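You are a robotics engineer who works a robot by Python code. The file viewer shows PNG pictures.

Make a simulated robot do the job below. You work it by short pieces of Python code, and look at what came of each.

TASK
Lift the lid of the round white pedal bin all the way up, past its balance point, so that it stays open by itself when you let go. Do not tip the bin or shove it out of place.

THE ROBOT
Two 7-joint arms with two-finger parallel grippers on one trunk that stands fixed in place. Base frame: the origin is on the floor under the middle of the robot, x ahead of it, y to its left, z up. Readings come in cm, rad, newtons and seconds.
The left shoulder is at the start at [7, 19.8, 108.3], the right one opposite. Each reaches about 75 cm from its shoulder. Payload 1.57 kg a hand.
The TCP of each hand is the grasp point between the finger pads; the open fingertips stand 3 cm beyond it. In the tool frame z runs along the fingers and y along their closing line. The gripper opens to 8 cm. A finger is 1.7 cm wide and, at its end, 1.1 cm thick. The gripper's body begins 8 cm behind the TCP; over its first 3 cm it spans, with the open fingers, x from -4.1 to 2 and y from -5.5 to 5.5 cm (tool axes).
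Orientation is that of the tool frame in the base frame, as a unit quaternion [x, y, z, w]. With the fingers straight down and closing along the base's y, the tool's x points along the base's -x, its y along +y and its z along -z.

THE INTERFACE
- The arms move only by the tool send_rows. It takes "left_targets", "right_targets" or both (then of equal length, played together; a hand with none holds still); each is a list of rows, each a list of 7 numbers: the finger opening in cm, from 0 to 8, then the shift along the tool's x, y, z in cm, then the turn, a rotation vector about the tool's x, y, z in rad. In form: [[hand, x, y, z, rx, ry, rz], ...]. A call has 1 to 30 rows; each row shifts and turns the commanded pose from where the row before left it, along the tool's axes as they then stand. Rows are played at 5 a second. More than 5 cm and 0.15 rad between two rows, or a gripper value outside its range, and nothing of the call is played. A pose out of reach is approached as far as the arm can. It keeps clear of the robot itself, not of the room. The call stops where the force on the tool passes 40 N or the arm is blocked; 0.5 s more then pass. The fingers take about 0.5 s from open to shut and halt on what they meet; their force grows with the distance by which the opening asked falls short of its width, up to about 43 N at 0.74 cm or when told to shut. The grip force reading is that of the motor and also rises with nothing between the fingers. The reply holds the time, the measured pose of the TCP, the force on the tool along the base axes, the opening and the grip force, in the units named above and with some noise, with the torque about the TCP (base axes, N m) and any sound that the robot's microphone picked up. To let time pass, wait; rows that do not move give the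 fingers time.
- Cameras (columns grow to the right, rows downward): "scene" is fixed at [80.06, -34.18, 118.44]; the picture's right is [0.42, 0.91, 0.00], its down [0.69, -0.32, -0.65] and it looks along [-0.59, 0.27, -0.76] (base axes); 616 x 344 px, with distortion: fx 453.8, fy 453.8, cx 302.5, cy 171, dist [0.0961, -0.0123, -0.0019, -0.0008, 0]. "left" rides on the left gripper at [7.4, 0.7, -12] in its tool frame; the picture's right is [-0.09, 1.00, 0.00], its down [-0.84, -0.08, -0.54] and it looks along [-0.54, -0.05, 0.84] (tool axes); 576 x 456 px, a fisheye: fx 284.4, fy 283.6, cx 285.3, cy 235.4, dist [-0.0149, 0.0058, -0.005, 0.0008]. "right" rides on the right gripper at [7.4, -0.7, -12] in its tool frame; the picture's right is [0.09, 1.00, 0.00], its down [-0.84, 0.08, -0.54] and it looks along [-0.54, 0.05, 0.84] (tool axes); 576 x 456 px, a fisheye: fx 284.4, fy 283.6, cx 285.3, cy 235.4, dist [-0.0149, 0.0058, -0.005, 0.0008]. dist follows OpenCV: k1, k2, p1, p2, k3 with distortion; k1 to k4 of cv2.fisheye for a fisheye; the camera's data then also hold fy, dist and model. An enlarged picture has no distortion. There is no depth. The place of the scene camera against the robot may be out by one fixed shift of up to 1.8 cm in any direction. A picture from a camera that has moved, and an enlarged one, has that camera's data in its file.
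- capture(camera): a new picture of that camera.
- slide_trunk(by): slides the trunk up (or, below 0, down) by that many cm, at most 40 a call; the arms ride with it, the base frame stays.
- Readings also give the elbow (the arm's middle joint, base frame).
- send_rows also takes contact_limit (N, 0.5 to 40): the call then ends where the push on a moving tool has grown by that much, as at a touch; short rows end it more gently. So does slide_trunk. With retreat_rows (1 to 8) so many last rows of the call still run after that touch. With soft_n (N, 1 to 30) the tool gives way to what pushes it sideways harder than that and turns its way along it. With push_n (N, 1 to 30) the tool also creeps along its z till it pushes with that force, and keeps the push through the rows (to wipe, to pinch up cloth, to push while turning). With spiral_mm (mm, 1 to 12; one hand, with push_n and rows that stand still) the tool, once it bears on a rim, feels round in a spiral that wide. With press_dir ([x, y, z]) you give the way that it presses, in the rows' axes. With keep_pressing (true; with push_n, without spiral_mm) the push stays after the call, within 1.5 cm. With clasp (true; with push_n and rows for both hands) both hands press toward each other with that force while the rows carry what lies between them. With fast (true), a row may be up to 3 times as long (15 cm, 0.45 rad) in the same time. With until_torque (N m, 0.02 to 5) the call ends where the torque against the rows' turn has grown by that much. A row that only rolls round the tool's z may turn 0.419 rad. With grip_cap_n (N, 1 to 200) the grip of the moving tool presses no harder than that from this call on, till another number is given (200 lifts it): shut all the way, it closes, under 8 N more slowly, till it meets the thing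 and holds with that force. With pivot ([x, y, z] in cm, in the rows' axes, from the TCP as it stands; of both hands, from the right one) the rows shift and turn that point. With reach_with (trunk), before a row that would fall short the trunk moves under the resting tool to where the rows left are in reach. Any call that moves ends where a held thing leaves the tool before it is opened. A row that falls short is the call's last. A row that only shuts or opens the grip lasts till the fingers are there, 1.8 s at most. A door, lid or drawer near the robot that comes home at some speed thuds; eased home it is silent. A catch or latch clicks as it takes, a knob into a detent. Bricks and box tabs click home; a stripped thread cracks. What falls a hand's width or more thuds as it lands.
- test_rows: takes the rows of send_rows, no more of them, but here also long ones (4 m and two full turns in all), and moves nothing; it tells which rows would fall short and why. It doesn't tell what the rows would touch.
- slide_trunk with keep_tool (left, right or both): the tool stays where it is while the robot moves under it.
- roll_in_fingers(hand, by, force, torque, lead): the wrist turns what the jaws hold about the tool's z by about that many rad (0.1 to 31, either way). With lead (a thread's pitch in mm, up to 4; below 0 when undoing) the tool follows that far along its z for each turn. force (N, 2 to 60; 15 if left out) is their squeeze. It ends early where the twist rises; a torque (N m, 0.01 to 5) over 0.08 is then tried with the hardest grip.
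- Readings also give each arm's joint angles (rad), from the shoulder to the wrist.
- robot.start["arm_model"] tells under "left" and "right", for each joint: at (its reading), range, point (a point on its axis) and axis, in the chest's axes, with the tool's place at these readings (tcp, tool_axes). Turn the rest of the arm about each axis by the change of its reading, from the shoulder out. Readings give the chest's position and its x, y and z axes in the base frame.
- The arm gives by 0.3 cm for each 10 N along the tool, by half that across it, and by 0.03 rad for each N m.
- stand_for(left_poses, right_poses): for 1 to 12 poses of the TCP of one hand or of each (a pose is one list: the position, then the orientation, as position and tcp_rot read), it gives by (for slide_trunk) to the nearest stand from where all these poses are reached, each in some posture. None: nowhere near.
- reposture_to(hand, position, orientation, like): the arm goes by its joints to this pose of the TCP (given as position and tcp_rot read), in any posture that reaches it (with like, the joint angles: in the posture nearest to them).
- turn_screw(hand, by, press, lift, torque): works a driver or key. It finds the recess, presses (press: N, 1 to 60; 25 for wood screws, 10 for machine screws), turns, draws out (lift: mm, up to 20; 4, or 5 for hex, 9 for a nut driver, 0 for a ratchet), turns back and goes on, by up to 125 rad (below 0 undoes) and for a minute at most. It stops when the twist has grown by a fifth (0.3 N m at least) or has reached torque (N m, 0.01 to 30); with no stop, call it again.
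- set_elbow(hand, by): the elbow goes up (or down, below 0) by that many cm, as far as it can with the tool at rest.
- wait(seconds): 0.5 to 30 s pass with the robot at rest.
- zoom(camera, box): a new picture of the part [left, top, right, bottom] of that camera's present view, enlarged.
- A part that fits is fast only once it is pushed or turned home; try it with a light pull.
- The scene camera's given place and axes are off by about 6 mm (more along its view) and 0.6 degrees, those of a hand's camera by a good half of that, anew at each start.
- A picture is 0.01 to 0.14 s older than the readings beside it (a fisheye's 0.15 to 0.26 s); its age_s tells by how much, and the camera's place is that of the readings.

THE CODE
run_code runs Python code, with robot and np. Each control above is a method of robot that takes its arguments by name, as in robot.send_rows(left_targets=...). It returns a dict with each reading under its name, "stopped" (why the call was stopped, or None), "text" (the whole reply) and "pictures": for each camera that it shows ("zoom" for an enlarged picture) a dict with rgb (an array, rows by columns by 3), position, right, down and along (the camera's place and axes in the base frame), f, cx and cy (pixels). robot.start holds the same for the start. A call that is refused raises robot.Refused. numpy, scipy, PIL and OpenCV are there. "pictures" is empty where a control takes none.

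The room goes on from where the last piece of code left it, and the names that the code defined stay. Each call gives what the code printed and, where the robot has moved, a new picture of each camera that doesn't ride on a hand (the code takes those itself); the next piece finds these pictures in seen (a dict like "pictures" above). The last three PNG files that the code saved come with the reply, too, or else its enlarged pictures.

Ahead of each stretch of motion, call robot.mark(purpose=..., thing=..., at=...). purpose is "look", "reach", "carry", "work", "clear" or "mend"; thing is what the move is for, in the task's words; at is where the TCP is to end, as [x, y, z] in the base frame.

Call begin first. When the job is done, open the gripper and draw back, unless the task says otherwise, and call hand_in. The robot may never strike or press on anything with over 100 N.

Request:
begin()

```text
The code runs in /workdir/runs/start0.
clock: 0.0
left_position: [40.93, 5.29, 81.15]
left_tcp_rot: [0.0, 1.0, 0.001, 0.0]
left_contact_force: [-0.6, -0.5, 0.8]
left_moment: [0.02, -0.02, 0.0]
left_finger_gap: 8.0
left_gripper_force: 0.0
left_joint angles: [0.737, 0.398, -0.962, 2.014, 0.913, -2.012, 1.22]
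left_elbow: [24.31, 27.37, 91.75]
right_position: [34.65, -32.42, 84.65]
right_tcp_rot: [-0.001, 1.0, 0.0, -0.001]
right_contact_force: [-0.5, -1.0, -0.9]
right_moment: [-0.01, -0.01, 0.04]
right_finger_gap: 8.0
right_gripper_force: 0.1
right_joint angles: [-0.293, 1.244, 0.278, 2.377, 1.33, -1.773, 0.688]
right_elbow: [7.53, -43.61, 100.63]
trunk travel left (down, up): [-65.6, 28.4]
chest position: [0.14, -0.18, 108.16]
chest axes: [[1.0, 0.0, -0.002], [0.0, 1.0, 0.0009], [0.002, -0.0009, 1.0]]
at 0 s; pictures: scene
```

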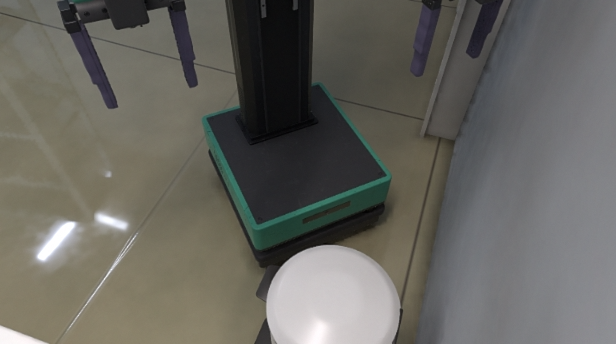

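```python
from PIL import Image
import os
print(robot.start.keys())
print(robot.start["arm_model"])
def save(p,name,s=1):
    im=Image.fromarray(p['rgb'])
    if s!=1: im=im.resize((im.width*s,im.height*s),Image.LANCZOS)
    im.save(name)
pl=robot.capture(camera='left')['pictures']['left']
pr=robot.capture(camera='right')['pictures']['right']
ps=robot.capture(camera='scene')['pictures']['scene']
for p in (pl,pr,ps): print({k:v for k,v in p.items() if k!='rgb'})
save(pl,'l.png',2);save(pr,'r.png',2);save(ps,'s.png',2)
```

```text
dict_keys(['stopped', 'text', 'clock', 'left_position', 'left_tcp_rot', 'left_contact_force', 'left_moment', 'left_finger_gap', 'left_gripper_force', 'left_joint angles', 'left_elbow', 'right_position', 'right_tcp_rot', 'right_contact_force', 'right_moment', 'right_finger_gap', 'right_gripper_force', 'right_joint angles', 'right_elbow', 'trunk travel left (down, up)', 'chest position', 'chest axes', 'pictures', 'arm_model'])
{'left': {'at': [0.73723, 0.39828, -0.96237, 2.01411, 0.91211, -2.01167, 1.22068], 'range': [[-1.15192, 2.96706], [-0.40143, 2.56563], [-2.56563, 2.56563], [0.03491, 2.51327], [-2.86234, 2.86234], [-2.00713, 2.00713], [-3.00197, 3.00197]], 'point': [[6.78, 13.46, 0.03], [6.78, 19.94, 0.03], [11.44, 22.84, -5.08], [24.07, 27.51, -16.58], [29.2, 19.83, -14.21], [40.59, 5.33, -5.89], [40.6, 5.33, -11.39]], 'axis': [[0.0, -1.0, 0.0009], [0.739, 0.0006, 0.6737], [-0.621, -0.3872, 0.6815], [-0.4571, -0.5275, -0.7161], [-0.3088, 0.8492, -0.4283], [-0.9394, -0.3429, -0.0025], [-0.003, 0.0009, 1.0]], 'slides': [False, False, False, False, False, False, False], 'tcp': [40.65, 5.32, -26.89], 'tool_axes': [[-1.0, 0.0001, -0.003], [0.0001, 1.0, -0.0009], [0.003, -0.0009, -1.0]]}, 'right': {'at': [-0.29269, 1.24477, 0.27821, 2.37661, 1.32942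, -1.77378, 0.68714], 'range': [[-1.15192, 2.96706], [-0.40143, 2.56563], [-2.56563, 2.56563], [0.03491, 2.51327], [-2.86234, 2.86234], [-2.00713, 2.00713], [-3.00197, 3.00197]], 'point': [[6.78, -13.25, 0.06], [6.78, -19.73, 0.06], [6.1, -26.84, -2.23], [7.26, -43.65, -7.65], [15.97, -39.97, -6.45], [34.28, -32.33, -2.5], [34.29, -32.34, -8.0]], 'axis': [[0.0, -1.0, 0.0009], [-0.9581, 0.0003, 0.2866], [-0.0918, -0.9476, -0.3059], [-0.002, -0.307, 0.9517], [0.7558, 0.6227, 0.2025], [0.6354, -0.7722, 0.0034], [0.003, -0.002, -1.0]], 'slides': [False, False, False, False, False, False, False], 'tcp': [34.34, -32.37, -23.5], 'tool_axes': [[-1.0, -0.0013, -0.003], [-0.0013, 1.0, -0.002], [0.003, -0.002, -1.0]]}}
{'position': array([33.58,  5.92, 93.37]), 'right': array([0.0941, 0.9955, 0.001 ]), 'down': array([ 0.837 , -0.0796,  0.5413]), 'along': array([ 0.5389, -0.0501, -0.8409]), 'f': 284.4, 'cx': 285.3, 'cy': 235.4, 'fy': 283.6, 'dist': array([-0.0149,  0.0058, -0.005 ,  0.0008]), 'model': 'fisheye', 'age_s': 0.216}
{'position': array([ 27.34, -33.18,  96.62]), 'right': array([-9.390e-02,  9.956e-01,  8.000e-04]), 'down': array([0.8377, 0.0786, 0.5405]), 'along': array([ 0.5382,  0.0513, -0.8413]), 'f': 284.4, 'cx': 285.3, 'cy': 235.4, 'fy': 283.6, 'dist': array([-0.0149,  0.0058, -0.005 ,  0.0008]), 'model': 'fisheye', 'age_s': 0.161}
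{'position': array([ 80.06, -34.18, 118.44]), 'right': array([0.4212, 0.907 , 0.    ]), 'down': array([ 0.6926, -0.3216, -0.6457]), 'along': array([-0.5856,  0.2719, -0.7636]), 'f': 453.8, 'cx': 302.5, 'cy': 171.0, 'fy': 453.8, 'dist': array([ 0.0961, -0.0123, -0.0019, -0.0008,  0.    ]), 'model': 'radial', 'age_s': 0.084}
at 0 s; pictures: l.png, r.png, s.png
```

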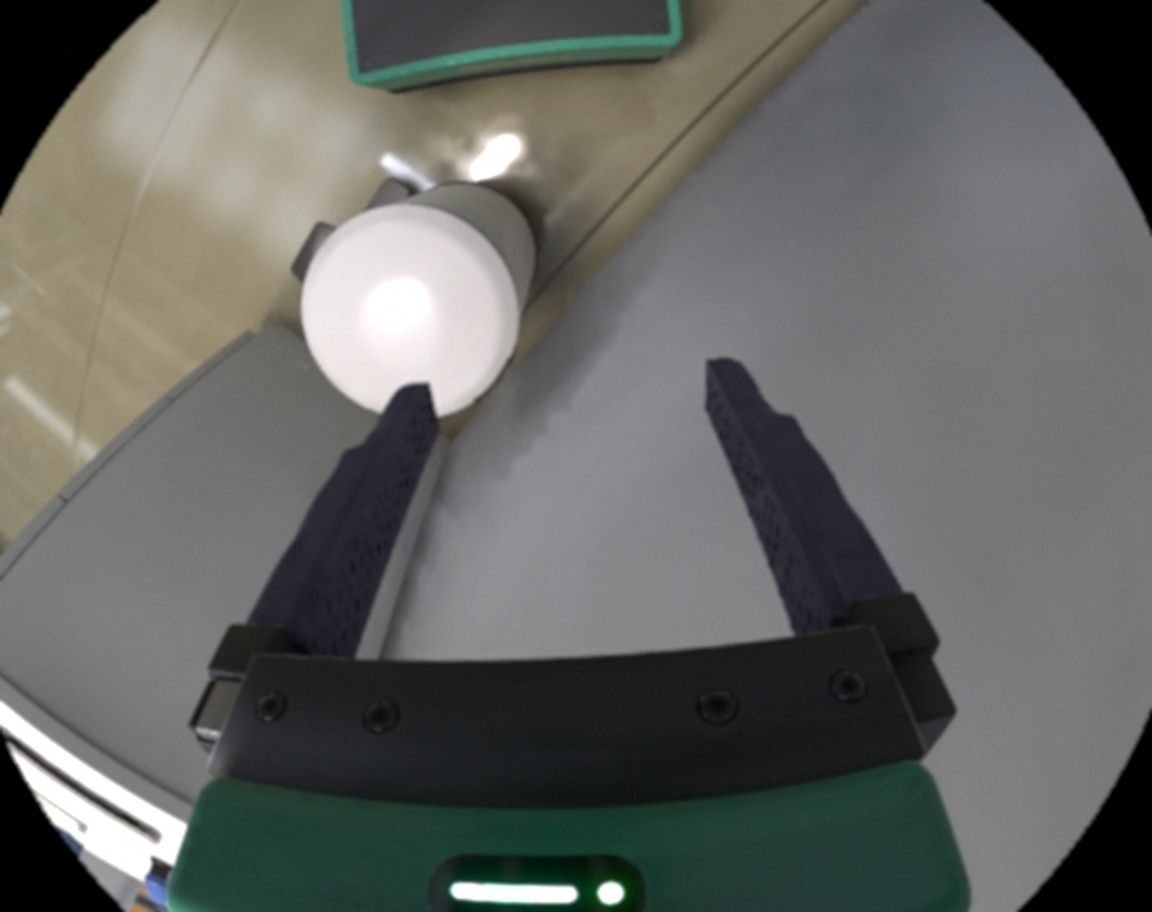

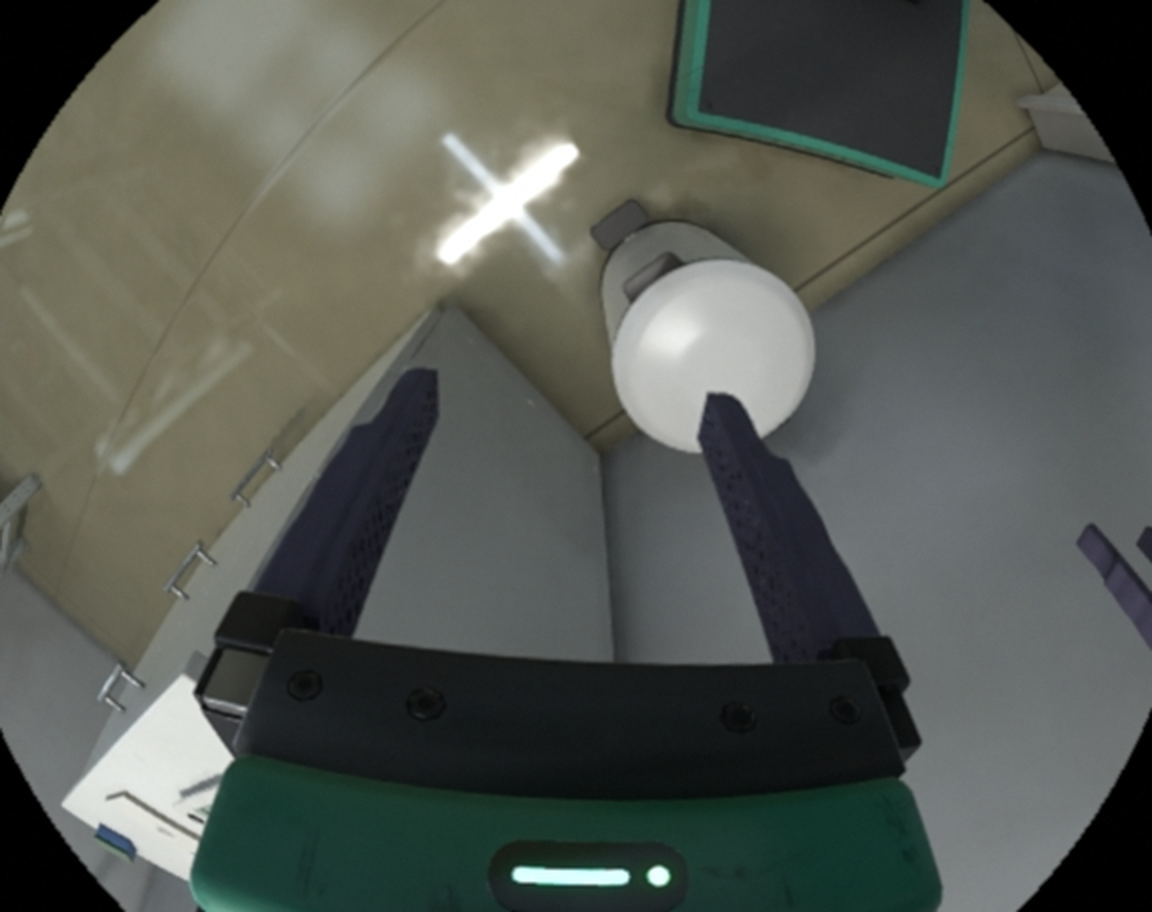

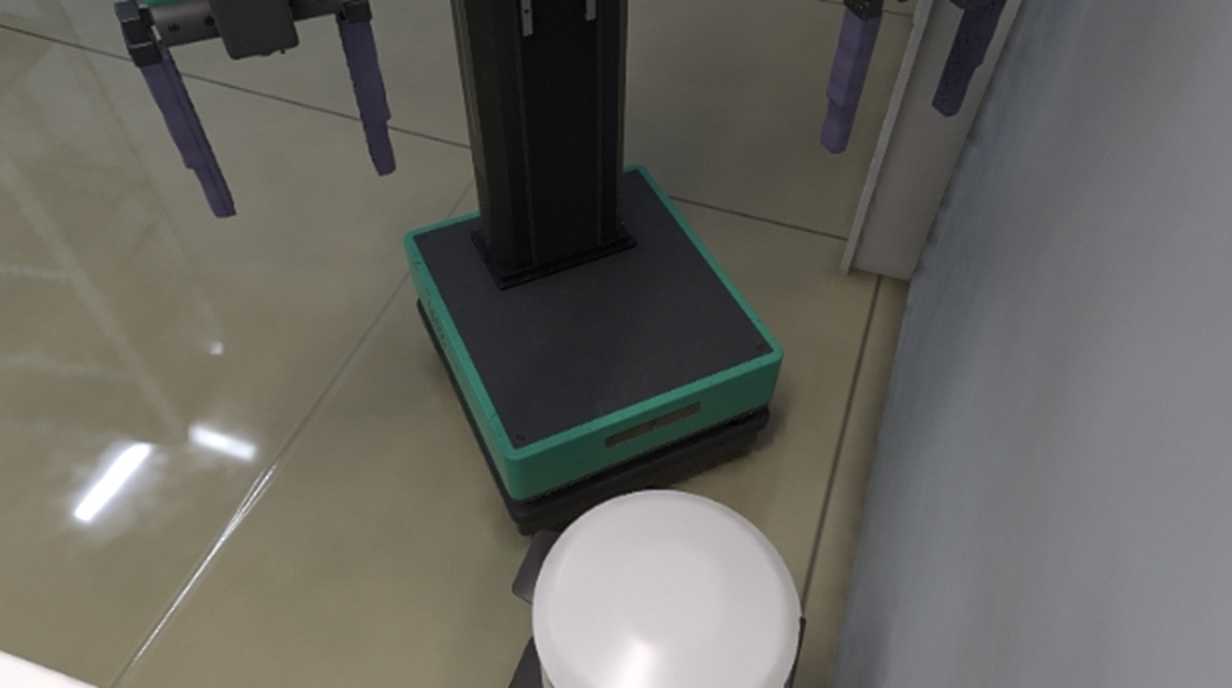

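```python
zl=robot.zoom(camera='left',box=[130,75,280,225])['pictures']['zoom']
zr=robot.zoom(camera='right',box=[280,90,420,230])['pictures']['zoom']
zs=robot.zoom(camera='scene',box=[235,224,425,344])['pictures']['zoom']
for p,n in ((zl,'zl'),(zr,'zr'),(zs,'zs')):
    print(p['rgb'].shape,{k:v for k,v in p.items() if k!='rgb'}); save(p,n+'.png')
```

```text
(576, 576, 3) {'position': array([33.58,  5.92, 93.37]), 'right': array([0.0941, 0.9955, 0.001 ]), 'down': array([ 0.837 , -0.0796,  0.5413]), 'along': array([ 0.5389, -0.0501, -0.8409]), 'f': 830.3, 'cx': 588.1, 'cy': 606.1, 'age_s': 0.216}
(576, 576, 3) {'position': array([ 27.34, -33.18,  96.62]), 'right': array([-9.390e-02,  9.956e-01,  8.000e-04]), 'down': array([0.8377, 0.0786, 0.5405]), 'along': array([ 0.5382,  0.0513, -0.8413]), 'f': 955.0, 'cx': 23.2, 'cy': 593.9, 'age_s': 0.161}
(346, 616, 3) {'position': array([ 80.06, -34.18, 118.44]), 'right': array([0.4212, 0.907 , 0.    ]), 'down': array([ 0.6926, -0.3216, -0.6457]), 'along': array([-0.5856,  0.2719, -0.7636]), 'f': 1328.8, 'cx': 228.3, 'cy': -154.5, 'age_s': 0.084}
at 0 s; pictures: zl.png, zr.png, zs.png
```

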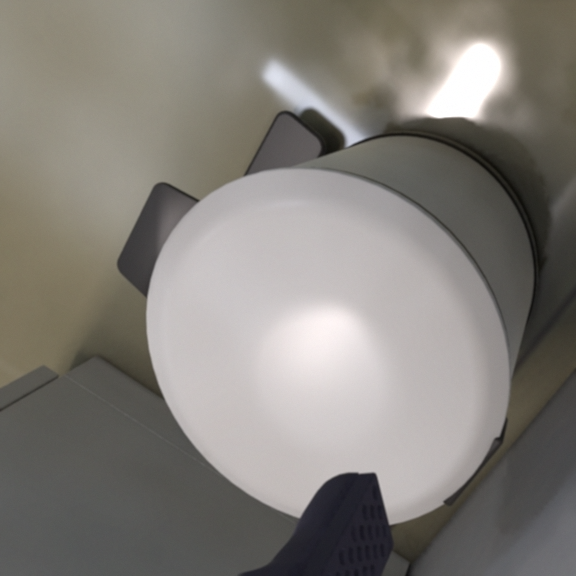

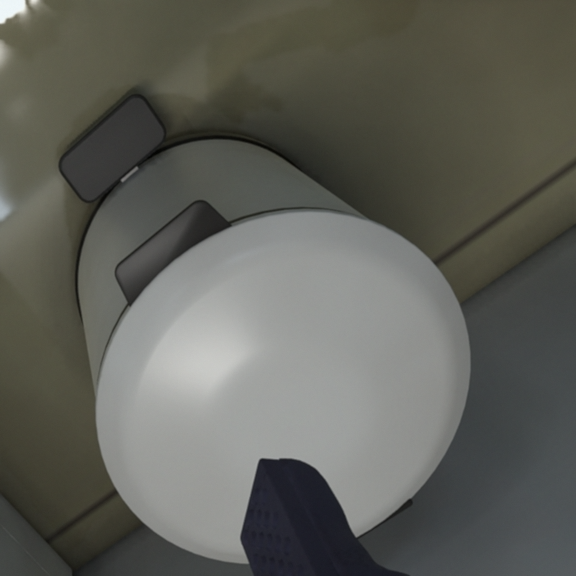

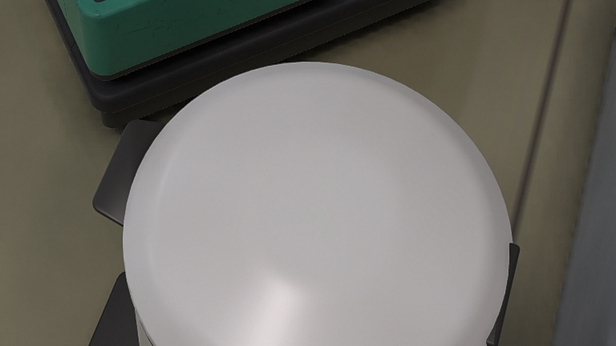

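```python
import cv2
from scipy.spatial.transform import Rotation as Rot
from scipy.optimize import least_squares
np.set_printoptions(precision=2,suppress=True,linewidth=150)
def ray(p,uv):
    u,v=uv
    f=p['f'];fy=p.get('fy',f)
    K=np.array([[f,0,p['cx']],[0,fy,p['cy']],[0,0,1.]])
    pt=np.array([[[u,v]]],float)
    m=p.get('model')
    if m=='fisheye': x,y=cv2.fisheye.undistortPoints(pt,K,np.array(p['dist'],float).reshape(4,1))[0,0]
    elif m=='radial': x,y=cv2.undistortPoints(pt,K,np.array(p['dist'],float))[0,0]
    else: x,y=(u-p['cx'])/f,(v-p['cy'])/fy
    d=x*np.array(p['right'])+y*np.array(p['down'])+np.array(p['along'])
    return np.array(p['position'],float),d/np.linalg.norm(d)
def proj(p,X):
    X=np.atleast_2d(X).astype(float)-np.array(p['position'])
    c=np.stack([X@p['right'],X@p['down'],X@p['along']],1)
    f=p['f'];fy=p.get('fy',f)
    K=np.array([[f,0,p['cx']],[0,fy,p['cy']],[0,0,1.]])
    m=p.get('model')
    if m=='fisheye':
        r=np.hypot(c[:,0],c[:,1]);th=np.arctan2(r,c[:,2]);k=p['dist']
        td=th*(1+k[0]*th**2+k[1]*th**4+k[2]*th**6+k[3]*th**8)
        return np.stack([f*td*c[:,0]/r+p['cx'],fy*td*c[:,1]/r+p['cy']],1)
    d=np.array(p['dist'],float) if m=='radial' else np.zeros(5)
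    return cv2.projectPoints(c,np.zeros(3),np.zeros(3),K,d)[0][:,0]
def tri(obs):
    A=np.zeros((3,3));b=np.zeros(3);rs=[ray(p,uv) for p,uv in obs]
    for o,d in rs:
        M=np.eye(3)-np.outer(d,d);A+=M;b+=M@o
    X=np.linalg.solve(A,b)
    return X,[round(float(np.linalg.norm(np.cross(X-o,d))),2) for o,d in rs]
def onz(p,uv,z):
    o,d=ray(p,uv);return o+d*(z-o[2])/d[2]
print('A',tri([(zl,(161,182)),(zr,(203,199)),(zs,(132,119))]))
print('B',tri([(zl,(117,266)),(zr,(114,270)),(zs,(92,205))]))
print('A lr',tri([(zl,(161,182)),(zr,(203,199))]))
print('B lr',tri([(zl,(117,266)),(zr,(114,270))]))
print('hinge1',tri([(zl,(503,441)),(zr,(412,503)),(zs,(519,246))]))
print('pedal',tri([(zl,(284,111)),(zr,(137,94))]))
for p,n in ((zl,'zl'),(zr,'zr'),(zs,'zs')): save(p,n+'.png',2)
```

```text
A (array([ 36.89, -21.23,  36.02]), [0.36, 0.42, 0.34])
B (array([ 41.48, -25.97,  35.83]), [0.36, 0.42, 0.29])
A lr (array([ 37.11, -21.25,  35.24]), [0.26, 0.26])
B lr (array([ 41.7 , -25.99,  35.26]), [0.32, 0.32])
hinge1 (array([55.68, -2.37, 36.05]), [0.17, 0.37, 0.28])
pedal (array([ 34.33, -22.47,   3.6 ]), [0.34, 0.34])
at 0 s; pictures: zl.png, zr.png, zs.png
```

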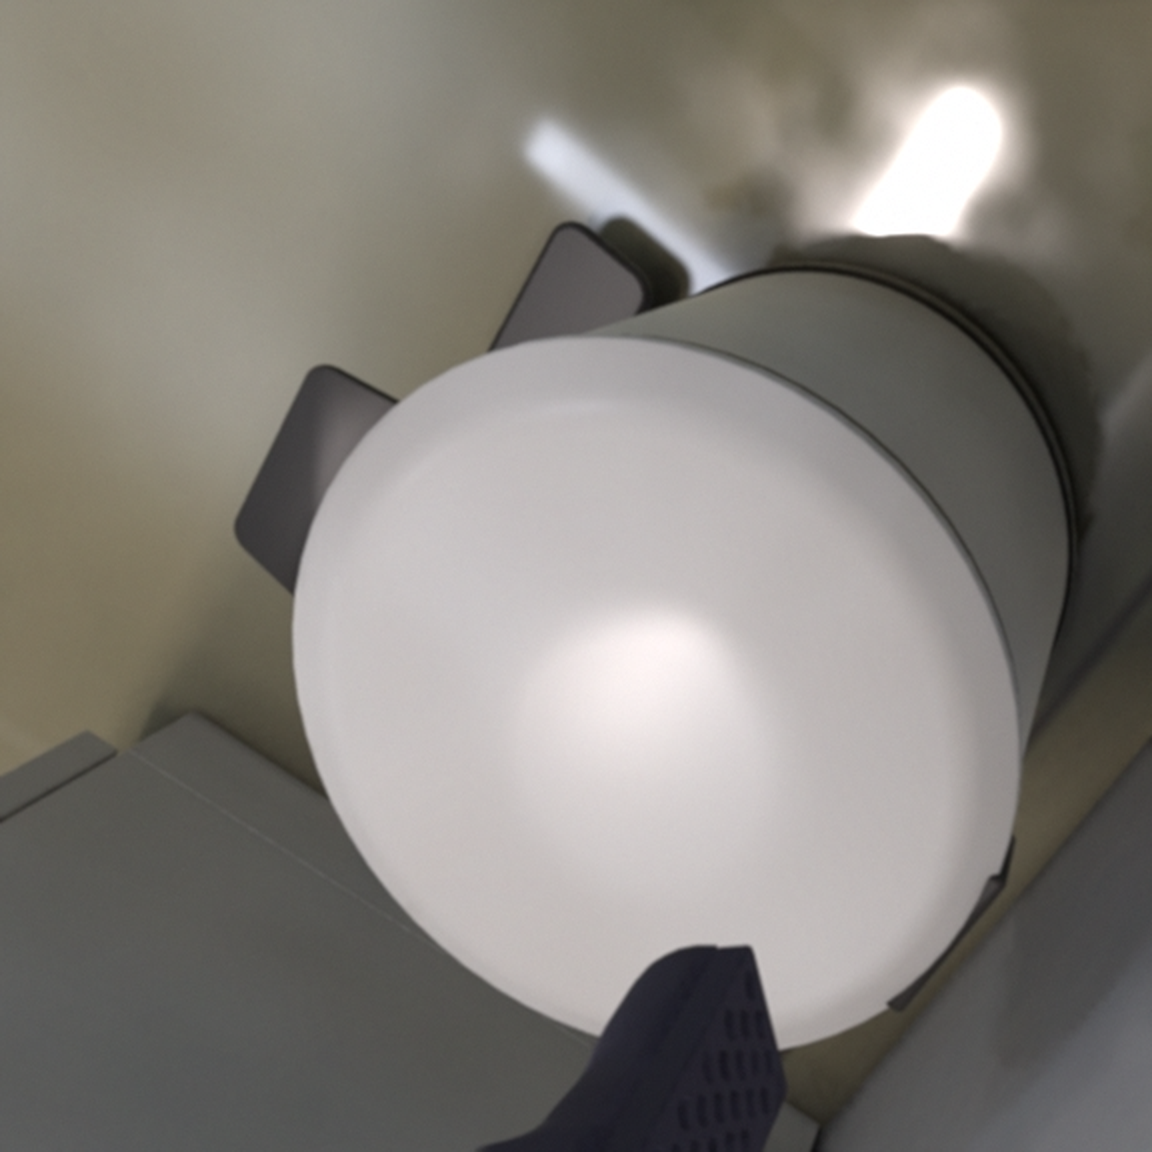

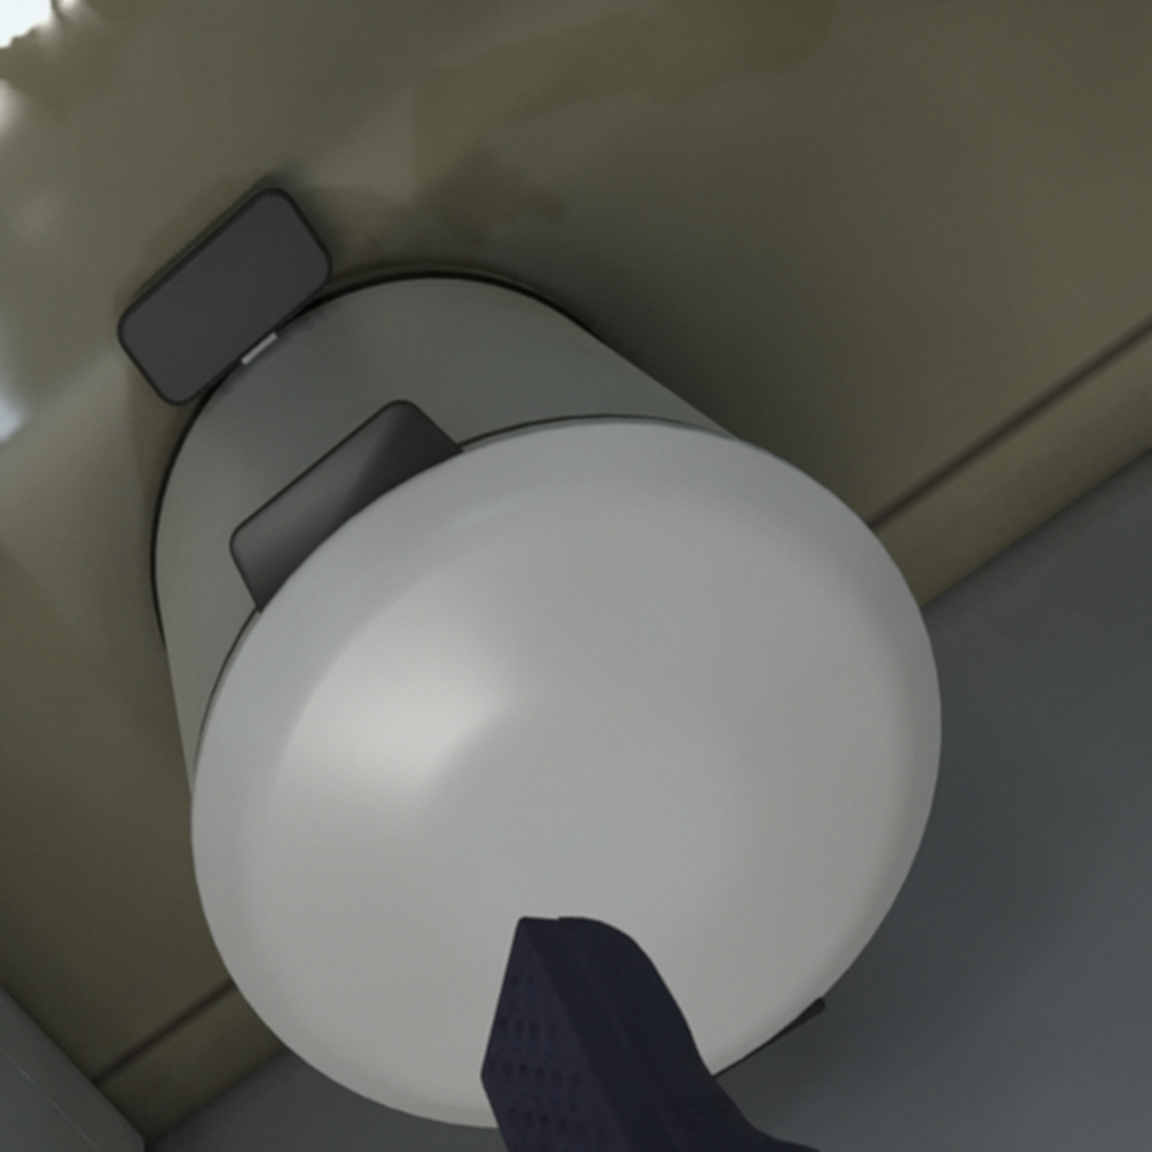

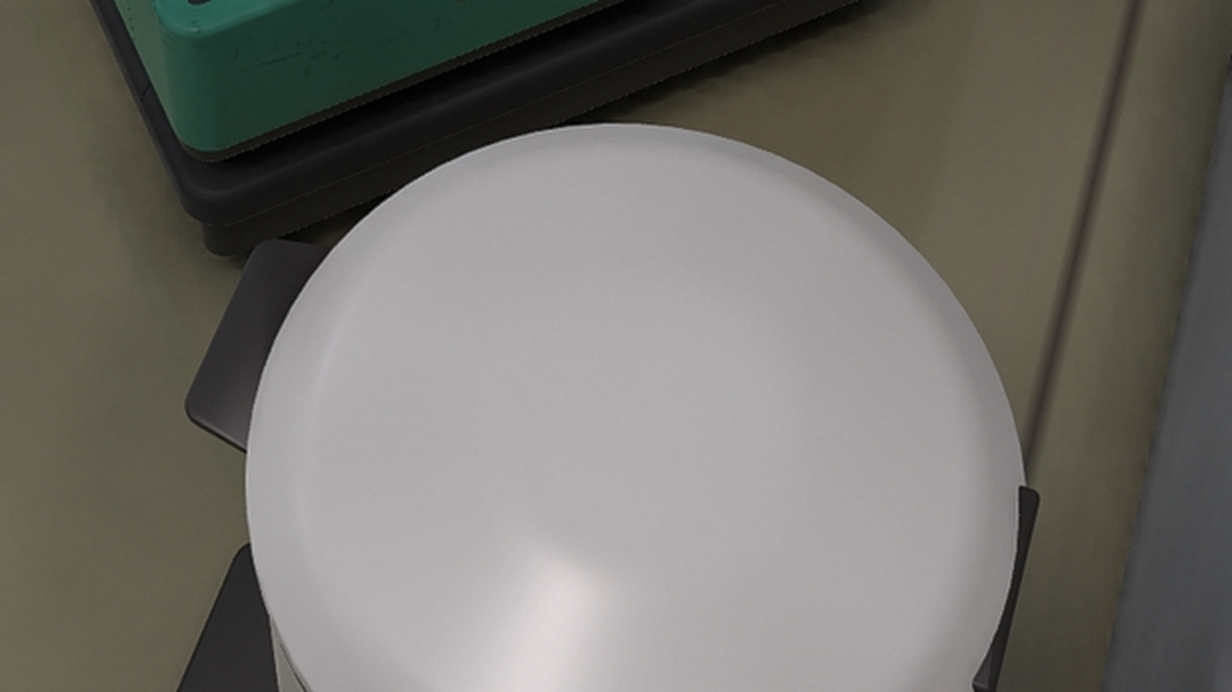

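```python
rimL=np.array([(399,402),(490,352),(600,337),(700,352),(800,400),(900,478),(975,575),(1015,700),(1018,790),(960,935),(850,1028),(780,1049),(600,1036),(480,975),(400,905),(330,795),(297,690),(294,595),(330,483)])/2
rimR=np.array([(462,453),(600,421),(735,440),(820,482),(873,530),(922,610),(941,720),(920,850),(860,960),(718,1075),(495,1127),(380,1105),(288,1052),(232,980),(193,850),(205,730),(261,610),(350,518)])/2
rimS=np.array([(333,247),(430,170),(520,135),(620,123),(750,147),(870,215),(970,330),(1022,460),(247,452),(265,358),(250,545)])/2
for z in (34,35,36,37):
  for nm,p,r in (('L',zl,rimL),('R',zr,rimR),('S',zs,rimS)):
    P=np.array([onz(p,uv,z) for uv in r])[:,:2]
    s=least_squares(lambda c:np.linalg.norm(P-c[:2],axis=1)-c[2],[48,-14,12])
    print(z,nm,s.x,np.std(s.fun).round(2))
print('tab roots',tri([(zl,(199.5,201)),(zr,(231,226.5)),(zs,(166.5,123.5))]),tri([(zl,(147,297)),(zr,(130.5,305)),(zs,(123.5,226))]))
print('hinge ends', onz(zl,(501,440),36),onz(zl,(448,504),36),onz(zs,(515,245),36),onz(zs,(492,343),36))
print('wall floor L',[onz(pl,np.array(uv)/2,0) for uv in [(870,5),(600,270),(455,435)]])
print('wall floor R',[onz(pr,np.array(uv)/2,0) for uv in [(1040,152),(815,312),(603,452)]])
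print('wall floor S',[onz(ps,np.array(uv)/2,0) for uv in [(910,283),(835,680)]])
print('cab R',[onz(pr,np.array(uv)/2,0) for uv in [(458,307),(600,452)]])
print('cab L',[onz(zl,np.array(uv)/2,0) for uv in [(192,712),(820,1127)]])
print('base',[onz(pr,np.array(uv)/2,20) for uv in [(680,120),(945,185)]], tri([(pr,(342,60)),(ps,(256,228)),(pl,(178,40))]))
print('counter', [onz(pr,np.array(uv)/2,90) for uv in [(185,675),(62,803)]],[onz(ps,np.array(uv)/2,90) for uv in [(0,652),(95,686)]])
```

```text
34 L [ 49.7  -14.06  12.76] 0.06
34 R [ 50.36 -13.07  12.81] 0.05
34 S [ 48.31 -13.01  12.93] 0.07
35 L [ 49.43 -13.72  12.54] 0.06
35 R [ 49.99 -13.39  12.6 ] 0.05
35 S [ 48.68 -13.26  12.77] 0.07
36 L [ 49.16 -13.39  12.33] 0.05
36 R [ 49.62 -13.71  12.4 ] 0.05
36 S [ 49.06 -13.51  12.62] 0.07
37 L [ 48.89 -13.05  12.11] 0.05
37 R [ 49.26 -14.03  12.2 ] 0.05
37 S [ 49.43 -13.76  12.47] 0.07
tab roots (array([ 38.21, -19.22,  36.04]), [0.39, 0.48, 0.32]) (array([ 43.59, -24.66,  35.79]), [0.3, 0.36, 0.18])
hinge ends [55.43 -2.46 36.  ] [60.13 -7.25 36.  ] [55.4  -2.25 36.  ] [60.16 -7.   36.  ]
wall floor L [array([ 5.93, 58.77,  0.  ]), array([54.53,  8.9 ,  0.  ]), array([ 83.24, -20.79,   0.  ])]
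wall floor R [array([ 2.54, 61.27, -0.  ]), array([49.88, 14.64,  0.  ]), array([ 84.13, -21.32,   0.  ])]
wall floor S [array([-0.28, 63.27,  0.  ]), array([53.23, 10.83,  0.  ])]
cab R [array([ 56.66, -50.34,  -0.  ]), array([ 84.19, -21.91,   0.  ])]
cab L [array([ 55.05, -51.35,  -0.  ]), array([ 84.71, -21.97,   0.  ])]
base [array([ 21.58, -19.56,  20.  ]), array([20.43, 22.43, 20.  ])] (array([ 20.85, -18.98,  24.7 ]), [1.34, 0.79, 0.84])
counter [array([ 38.51, -41.77,  90.  ]), array([ 64.27, -67.5 ,  90.  ])] [array([ 61.77, -46.17,  90.  ]), array([ 64.13, -43.75,  90.  ])]
at 0 s; pictures: none, as the robot has not moved
```

```python
C=np.array([49.4,-13.55,0]); ang=np.radians(45.3)
b=np.array([np.cos(ang),np.sin(ang),0]); s=np.array([b[1],-b[0],0]); up=np.array([0,0,1.])
def W(bb,ss,z): return C+bb*b+ss*s+z*up
def toB(X): X=np.array(X)-C; return np.array([X@b,X@s,X[2]])
def Rp(p):
    p=np.radians(p); z=np.cos(p)*b-np.sin(p)*up; x=-s; y=np.cross(z,x)
    return Rot.from_matrix(np.stack([x,y,z],1))
Hb,Hz=12.4,35.6
def lidpt(th,r,n):
    t=np.radians(th); return W(Hb-r*np.cos(t)+n*np.sin(t),0,Hz+r*np.sin(t)+n*np.cos(t))
def pose(th,r,n,p,g):
    R=Rp(p); return lidpt(th,r,n)-R.apply([0,-g/2,3.0]),R
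P=[pose(0,31,-0.8,15,2.2)]+[pose(th,25.4-0.7*th/97,-0.3,15+48*th/97,2.2) for th in (0,20,40,60,80,97)]
L=[list(map(float,np.r_[x,R.as_quat()])) for x,R in P]
for l in L: print(np.array(l))
print(robot.stand_for(right_poses=L))
print('wall',[toB(x) for x in ([5.93,58.77,0],[54.53,8.9,0],[83.24,-20.79,0],[2.54,61.27,0],[49.88,14.64,0],[84.13,-21.32,0],[-0.28,63.27,0],[53.23,10.83,0])])
am=robot.start['arm_model']['right']
def fk(q,chest):
    pts=np.array(am['point'],float);ax=np.array(am['axis'],float);t=np.array(am['tcp'],float);T=np.array(am['tool_axes'],float)
    for i in range(7):
        R=Rot.from_rotvec(ax[i]/np.linalg.norm(ax[i])*(q[i]-am['at'][i])); o=pts[i].copy()
        pts[i+1:]=R.apply(pts[i+1:]-o)+o if i<6 else pts[i+1:]
        if i<6: ax[i+1:]=R.apply(ax[i+1:])
        t=R.apply(t-o)+o;T=R.apply(T)
    return t+chest,Rot.from_matrix(T.T),pts+chest
rg=np.array(am['range'])
def ik(x,R,q0,chest):
    def f(q):
        t,Q,_=fk(q,chest); return np.r_[t-x,30*(Q*R.inv()).as_rotvec(),0.3*(q-q0)]
    r=least_squares(f,np.clip(q0,rg[:,0]+.021,rg[:,1]-.021),bounds=(rg[:,0]+.02,rg[:,1]-.02)); return r.x,np.linalg.norm(r.fun[:6])
from scipy.spatial.transform import Slerp
for dz in (-22,-26,-30):
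    chest=np.array(robot.start['chest position'])+[0,0,dz]; q=np.array(am['at']); x0,R0,_=fk(q,chest)
    print('dz',dz)
    sl=Slerp([0,1],Rot.concatenate([R0,P[0][1]]))
    for u in np.linspace(0,1,10): q,e=ik(x0+(P[0][0]-x0)*u,sl(u),q,chest)
    for x,R in P:
        q,e=ik(x,R,q,chest); print(q,round(e,2),fk(q,chest)[2][3])
```

```text
[ 34.48 -28.63  36.64   0.3    0.73   0.56   0.23]
[ 38.42 -24.65  37.14   0.3    0.73   0.56   0.23]
[ 39.77 -23.28  46.22   0.32   0.78   0.5    0.2 ]
[ 43.16 -19.85  54.13   0.34   0.82   0.43   0.18]
[ 48.2  -14.76  59.96   0.35   0.85   0.36   0.15]
[54.29 -8.61 63.08  0.36  0.88  0.28  0.12]
[59.76 -3.08 63.32  0.37  0.9   0.22  0.09]
{'stopped': None, 'text': 'by: -30.0', 'by': -30.0, 'pictures': {}}
wall [array([ 20.83, -81.77,   0.  ]), array([ 19.57, -12.14,   0.  ]), array([18.66, 29.15,  0.  ]), array([ 20.22, -85.94,   0.  ]), array([ 20.38, -19.49,   0.  ]), array([18.91, 30.15,  0.  ]), array([ 19.66, -89.35,   0.  ]), array([ 20.02, -14.43,   0.  ])]
dz -22
[-0.2   0.29  0.5   1.1   1.79 -1.34 -0.45] 0.0 [  4.56 -28.34  62.66]
[-0.17  0.22  0.42  1.19  1.72 -1.23 -0.37] 0.0 [  5.46 -26.49  62.01]
[-0.38  0.15  0.39  1.89  1.36 -1.16  0.22] 0.01 [  0.23 -24.72  62.47]
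[-0.28  0.15  0.23  2.19  0.95 -1.29  0.72] 0.01 [  2.74 -24.33  61.83]
[ 0.06  0.16 -0.05  2.17  0.64 -1.53  1.08] 0.0 [ 11.2  -23.83  61.76]
[ 0.47  0.07 -0.29  1.84  0.48 -1.68  1.26] 0.0 [ 20.63 -20.85  65.17]
[ 0.81 -0.06 -0.44  1.32  0.44 -1.63  1.33] 0.01 [ 26.74 -17.16  71.  ]
dz -26
[-0.34  0.25  0.54  1.4   1.78 -1.32 -0.28] 0.0 [  1.25 -27.54  58.95]
[-0.29  0.2   0.44  1.47  1.69 -1.21 -0.2 ] 0.0 [  2.5  -25.97  58.23]
[-0.42  0.17  0.41  2.04  1.34 -1.18  0.35] 0.01 [ -0.75 -25.24  58.88]
[-0.27  0.22  0.23  2.3   0.97 -1.34  0.85] 0.01 [  3.11 -26.06  58.15]
[ 0.13  0.25 -0.07  2.23  0.71 -1.6   1.21] 0.0 [ 12.93 -26.04  58.59]
[ 0.57  0.14 -0.33  1.88  0.58 -1.74  1.37] 0.0 [ 22.55 -22.58  62.71]
[ 0.91 -0.01 -0.49  1.36  0.55 -1.69  1.41] 0.01 [ 28.1  -18.35  68.78]
dz -30
[-0.43  0.22  0.58  1.63  1.76 -1.31 -0.13] 0.0 [ -0.93 -26.9   55.39]
[-0.37  0.18  0.47  1.69  1.66 -1.21 -0.05] 0.0 [  0.52 -25.54  54.57]
[-0.44  0.19  0.43  2.18  1.33 -1.22  0.48] 0.01 [ -1.21 -25.7   55.15]
[-0.24  0.29  0.25  2.39  1.01 -1.39  0.98] 0.01 [  4.04 -27.83  54.54]
[ 0.23  0.34 -0.08  2.28  0.8  -1.66  1.33] 0.01 [ 15.04 -28.07  55.87]
[ 0.68  0.21 -0.37  1.9   0.69 -1.8   1.47] 0.0 [ 24.52 -24.07  60.76]
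[ 1.01  0.03 -0.54  1.37  0.66 -1.74  1.47] 0.01 [ 29.42 -19.33  67.03]
at 0 s; pictures: scene
```

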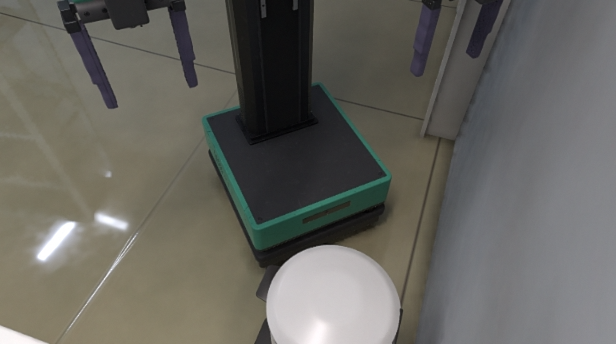

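```python
def rows_from(x0,R0,poses):
    rows=[]
    for x,R,g in poses:
        d=R0.inv().apply(x-x0); rv=(R0.inv()*R).as_rotvec()
        rows.append([float(g)]+list(map(float,d))+list(map(float,rv))); x0,R0=x,R
    return rows
def line(x0,R0,g0,x1,R1,g1,n,ease=True):
    sl=Slerp([0,1],Rot.concatenate([R0,R1])); out=[]
    for i in range(1,n+1):
        u=i/n
        if ease: u=0.5*u+0.5*(3*u*u-2*u**3)
        out.append((x0+(x1-x0)*u,sl(min(u,1)),g0+(g1-g0)*u))
    return out
x0=np.array(robot.start['right_position']);R0=Rot.from_quat(robot.start['right_tcp_rot'])
for dz in (26,30):
    o=np.array([0,0,dz])
    ps_=line(x0,R0,8,P[0][0]+o,P[0][1],2.2,16)+[(x+o,R,2.2) for x,R in P[1:]]
    print(dz,robot.test_rows(right_targets=rows_from(x0,R0,ps_))['text'])
```

```text
26 every row is in reach
30 every row is in reach
at 0 s; pictures: scene
```

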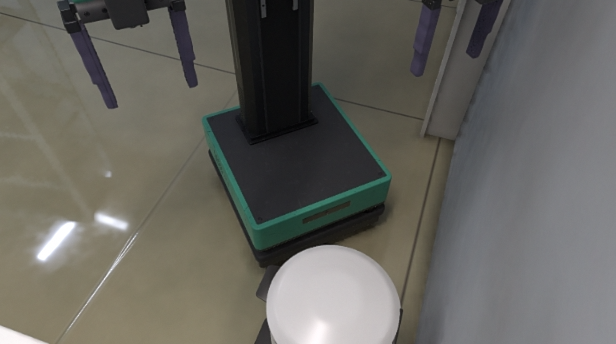

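```python
robot.mark(purpose='reach',thing='lid of the pedal bin',at=[float(v) for v in P[1][0]])
r=robot.slide_trunk(by=-27); print(r['text'])
pl2=robot.capture(camera='left')['pictures']['left']
pr2=robot.capture(camera='right')['pictures']['right']
save(pl2,'l.png',2);save(pr2,'r.png',2)
```

```text
clock: 3.9
left_position: [41.07, 5.2, 54.34]
left_tcp_rot: [0.0, 1.0, 0.001, 0.0]
left_contact_force: [-0.2, -0.3, -0.3]
left_moment: [0.01, 0.0, 0.03]
left_finger_gap: 8.0
left_gripper_force: 0.1
left_joint angles: [0.738, 0.398, -0.963, 2.012, 0.913, -2.012, 1.222]
left_elbow: [24.2, 27.71, 64.74]
right_position: [34.59, -32.6, 57.62]
right_tcp_rot: [-0.001, 1.0, 0.0, -0.001]
right_contact_force: [-0.2, -1.0, 0.8]
right_moment: [-0.04, -0.02, 0.0]
right_finger_gap: 8.0
right_gripper_force: 0.1
right_joint angles: [-0.29, 1.244, 0.278, 2.375, 1.33, -1.775, 0.686]
right_elbow: [7.48, -43.65, 73.75]
trunk travel left (down, up): [-38.6, 55.4]
chest position: [0.21, -0.05, 81.2]
chest axes: [[1.0, 0.0, -0.0019], [0.0, 1.0, 0.0009], [0.0019, -0.0009, 1.0]]
at 4 s; pictures: scene, l.png, r.png
```

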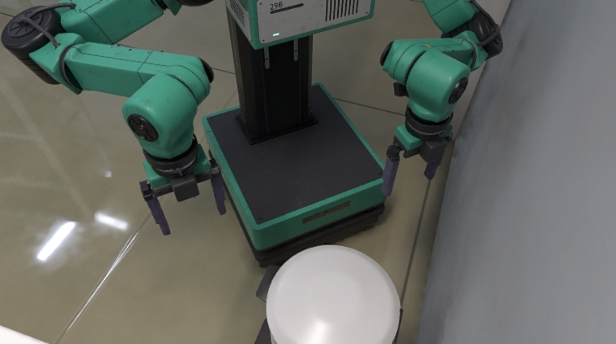

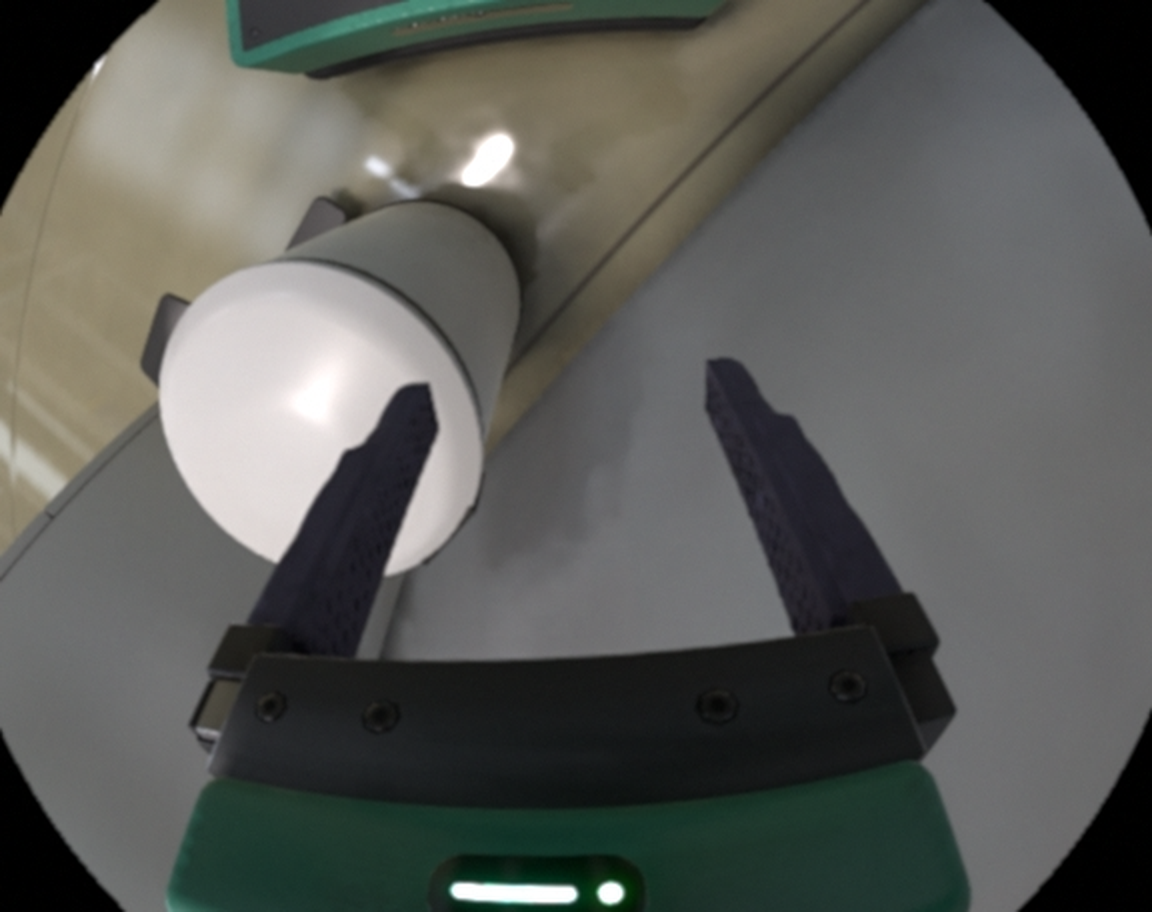

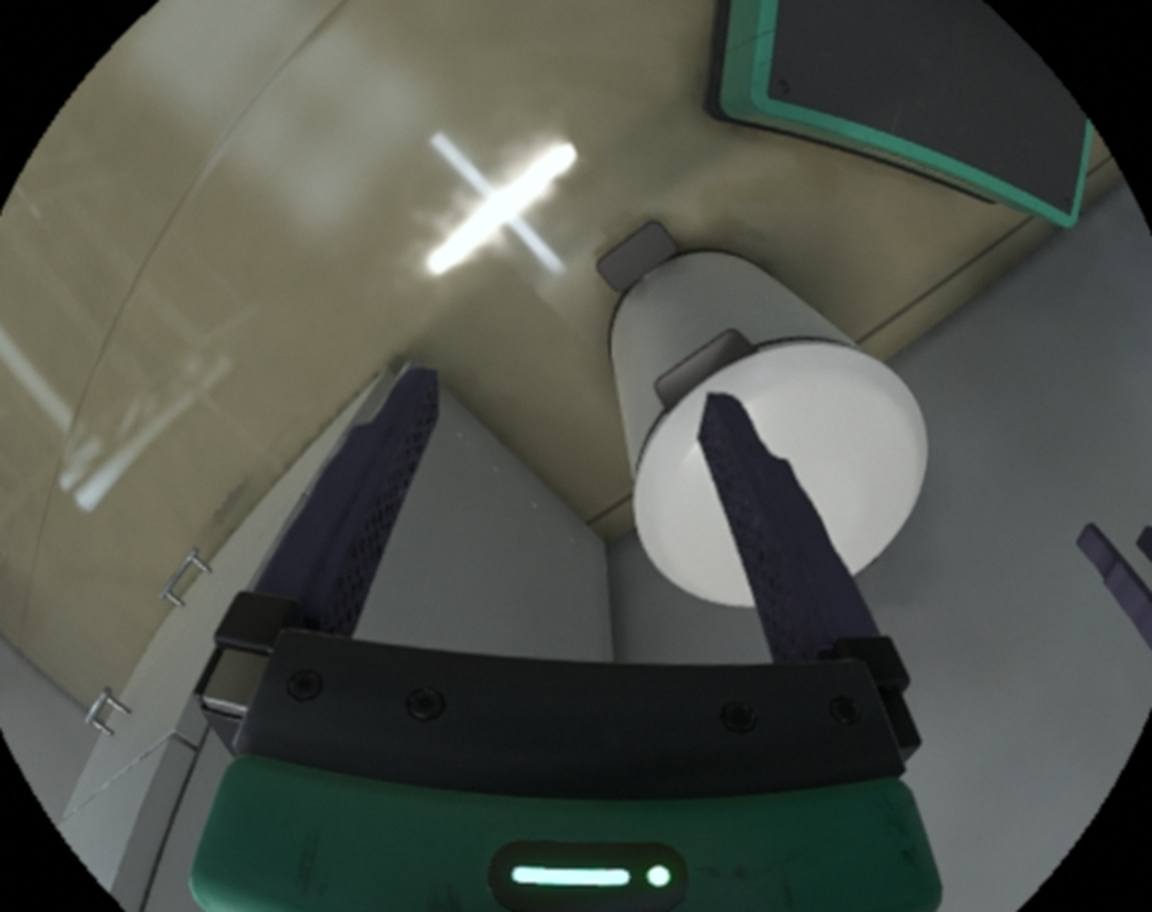

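```python
zl2=robot.zoom(camera='left',box=[55,130,135,210])['pictures']['zoom']
zh2=robot.zoom(camera='left',box=[190,210,270,290])['pictures']['zoom']
zr2=robot.zoom(camera='right',box=[312,145,392,225])['pictures']['zoom']
for p,n in ((zl2,'zl'),(zh2,'zh'),(zr2,'zr')):
    print(p['rgb'].shape,{k:v for k,v in p.items() if k!='rgb'}); save(p,n+'.png')
```

```text
(576, 576, 3) {'position': array([33.64,  5.8 , 66.44]), 'right': array([0.09, 1.  , 0.  ]), 'down': array([ 0.84, -0.08,  0.54]), 'along': array([ 0.54, -0.05, -0.84]), 'f': 1032.5, 'cx': 1183.8, 'cy': 611.1, 'age_s': 0.2}
(576, 576, 3) {'position': array([33.64,  5.8 , 66.44]), 'right': array([0.09, 1.  , 0.  ]), 'down': array([ 0.84, -0.08,  0.54]), 'along': array([ 0.54, -0.05, -0.84]), 'f': 1923.3, 'cx': 679.8, 'cy': 182.0, 'age_s': 0.2}
(576, 576, 3) {'position': array([ 27.37, -33.21,  69.63]), 'right': array([-0.09,  1.  ,  0.  ]), 'down': array([0.84, 0.08, 0.54]), 'along': array([ 0.54,  0.05, -0.84]), 'f': 1822.0, 'cx': -172.0, 'cy': 639.4, 'age_s': 0.178}
at 4 s; pictures: zl.png, zh.png, zr.png
```

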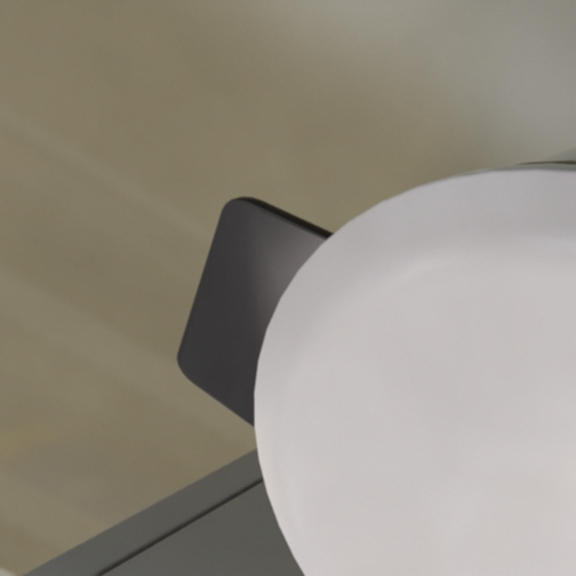

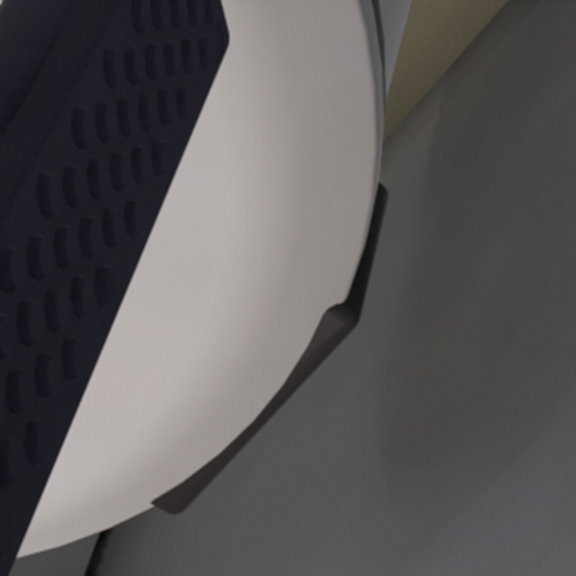

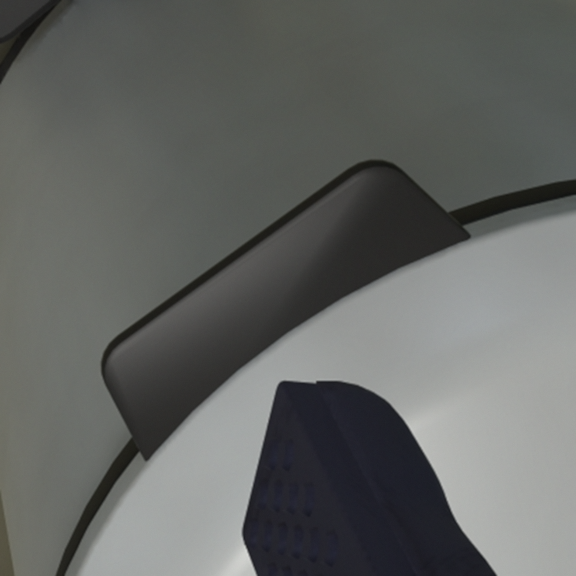

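```python
def T(n,obs):
    X,e=tri(obs); print(n,X,toB(X),e); return X
T('A',[(zl2,(234,201)),(zr2,(375,166))])
T('B',[(zl2,(179,363)),(zr2,(106,365))])
T('rootA',[(zl2,(327,239)),(zr2,(470,236))])
T('rootA r',[(zr,(231,226.5)),(zr2,(470,236))])
T('rootB r',[(zr,(130.5,305)),(zr2,(146,460))])
T('hinge near',[(zh2,(356,320)),(zl,(503,441)),(zr,(412,503)),(zs,(519,246))])
T('hinge far',[(zh2,(177,513)),(zl,(450,505)),(zs,(497,343))])
for z in (35.5,36):
    print([toB(onz(zr2,uv,z)) for uv in [(470,236),(146,460),(300,324),(345,177),(120,346),(232,261)]])
    print([toB(onz(zh2,uv,z)) for uv in [(356,320),(177,513),(330,308),(151,503)]])
print('wall',[toB(onz(pl2,np.array(uv)/2,0)) for uv in [(925,3),(700,222),(490,455)]],[toB(onz(zh2,uv,0)) for uv in [(388,140),(508,0)]],[toB(onz(pr2,np.array(uv)/2,0)) for uv in [(890,362),(610,541),(1120,183)]])
```

```text
A [ 37.4  -21.67  35.39] [-14.22  -2.82  35.39] [0.15, 0.15]
B [ 41.81 -26.09  35.51] [-14.26   3.43  35.51] [0.23, 0.23]
rootA [ 38.59 -19.51  35.49] [-11.84  -3.49  35.49] [0.11, 0.11]
rootA r [ 38.9  -19.21  34.81] [-11.41  -3.49  34.81] [0.05, 0.05]
rootB r [ 44.07 -24.8   35.5 ] [-11.74   4.12  35.5 ] [0.1, 0.1]
hinge near [55.66 -2.44 36.17] [12.3  -3.37 36.17] [0.12, 0.23, 0.34, 0.3]
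hinge far [60.22 -7.01 36.34] [12.25  3.09 36.34] [0.15, 0.13, 0.24]
[array([-11.76,  -3.41,  35.5 ]), array([-11.78,   4.22,  35.5 ]), array([-12.32,   0.12,  35.5 ]), array([-14.35,  -2.15,  35.5 ]), array([-14.24,   3.16,  35.5 ]), array([-14.31,   0.44,  35.5 ])]
[array([12.45, -2.77, 35.5 ]), array([12.4 ,  3.97, 35.5 ]), array([11.88, -2.69, 35.5 ]), array([11.82,  4.08, 35.5 ])]
[array([-12.02,  -3.38,  36.  ]), array([-12.04,   4.13,  36.  ]), array([-12.57,   0.09,  36.  ]), array([-14.57,  -2.15,  36.  ]), array([-14.47,   3.08,  36.  ]), array([-14.53,   0.4 ,  36.  ])]
[array([12.29, -3.13, 36.  ]), array([12.24,  3.5 , 36.  ]), array([11.73, -3.05, 36.  ]), array([11.67,  3.61, 36.  ])]
wall [array([ 19.97, -72.86,   0.  ]), array([ 19.65, -27.98,   0.  ]), array([19.74, 13.23,  0.  ])] [array([19.53, 14.14,  0.  ]), array([19.48,  5.94,  0.  ])] [array([ 20.3 , -21.11,   0.  ]), array([19.13, 30.51,  0.  ]), array([ 19.96, -80.95,   0.  ])]
at 4 s; pictures: none, as the robot has not moved
```

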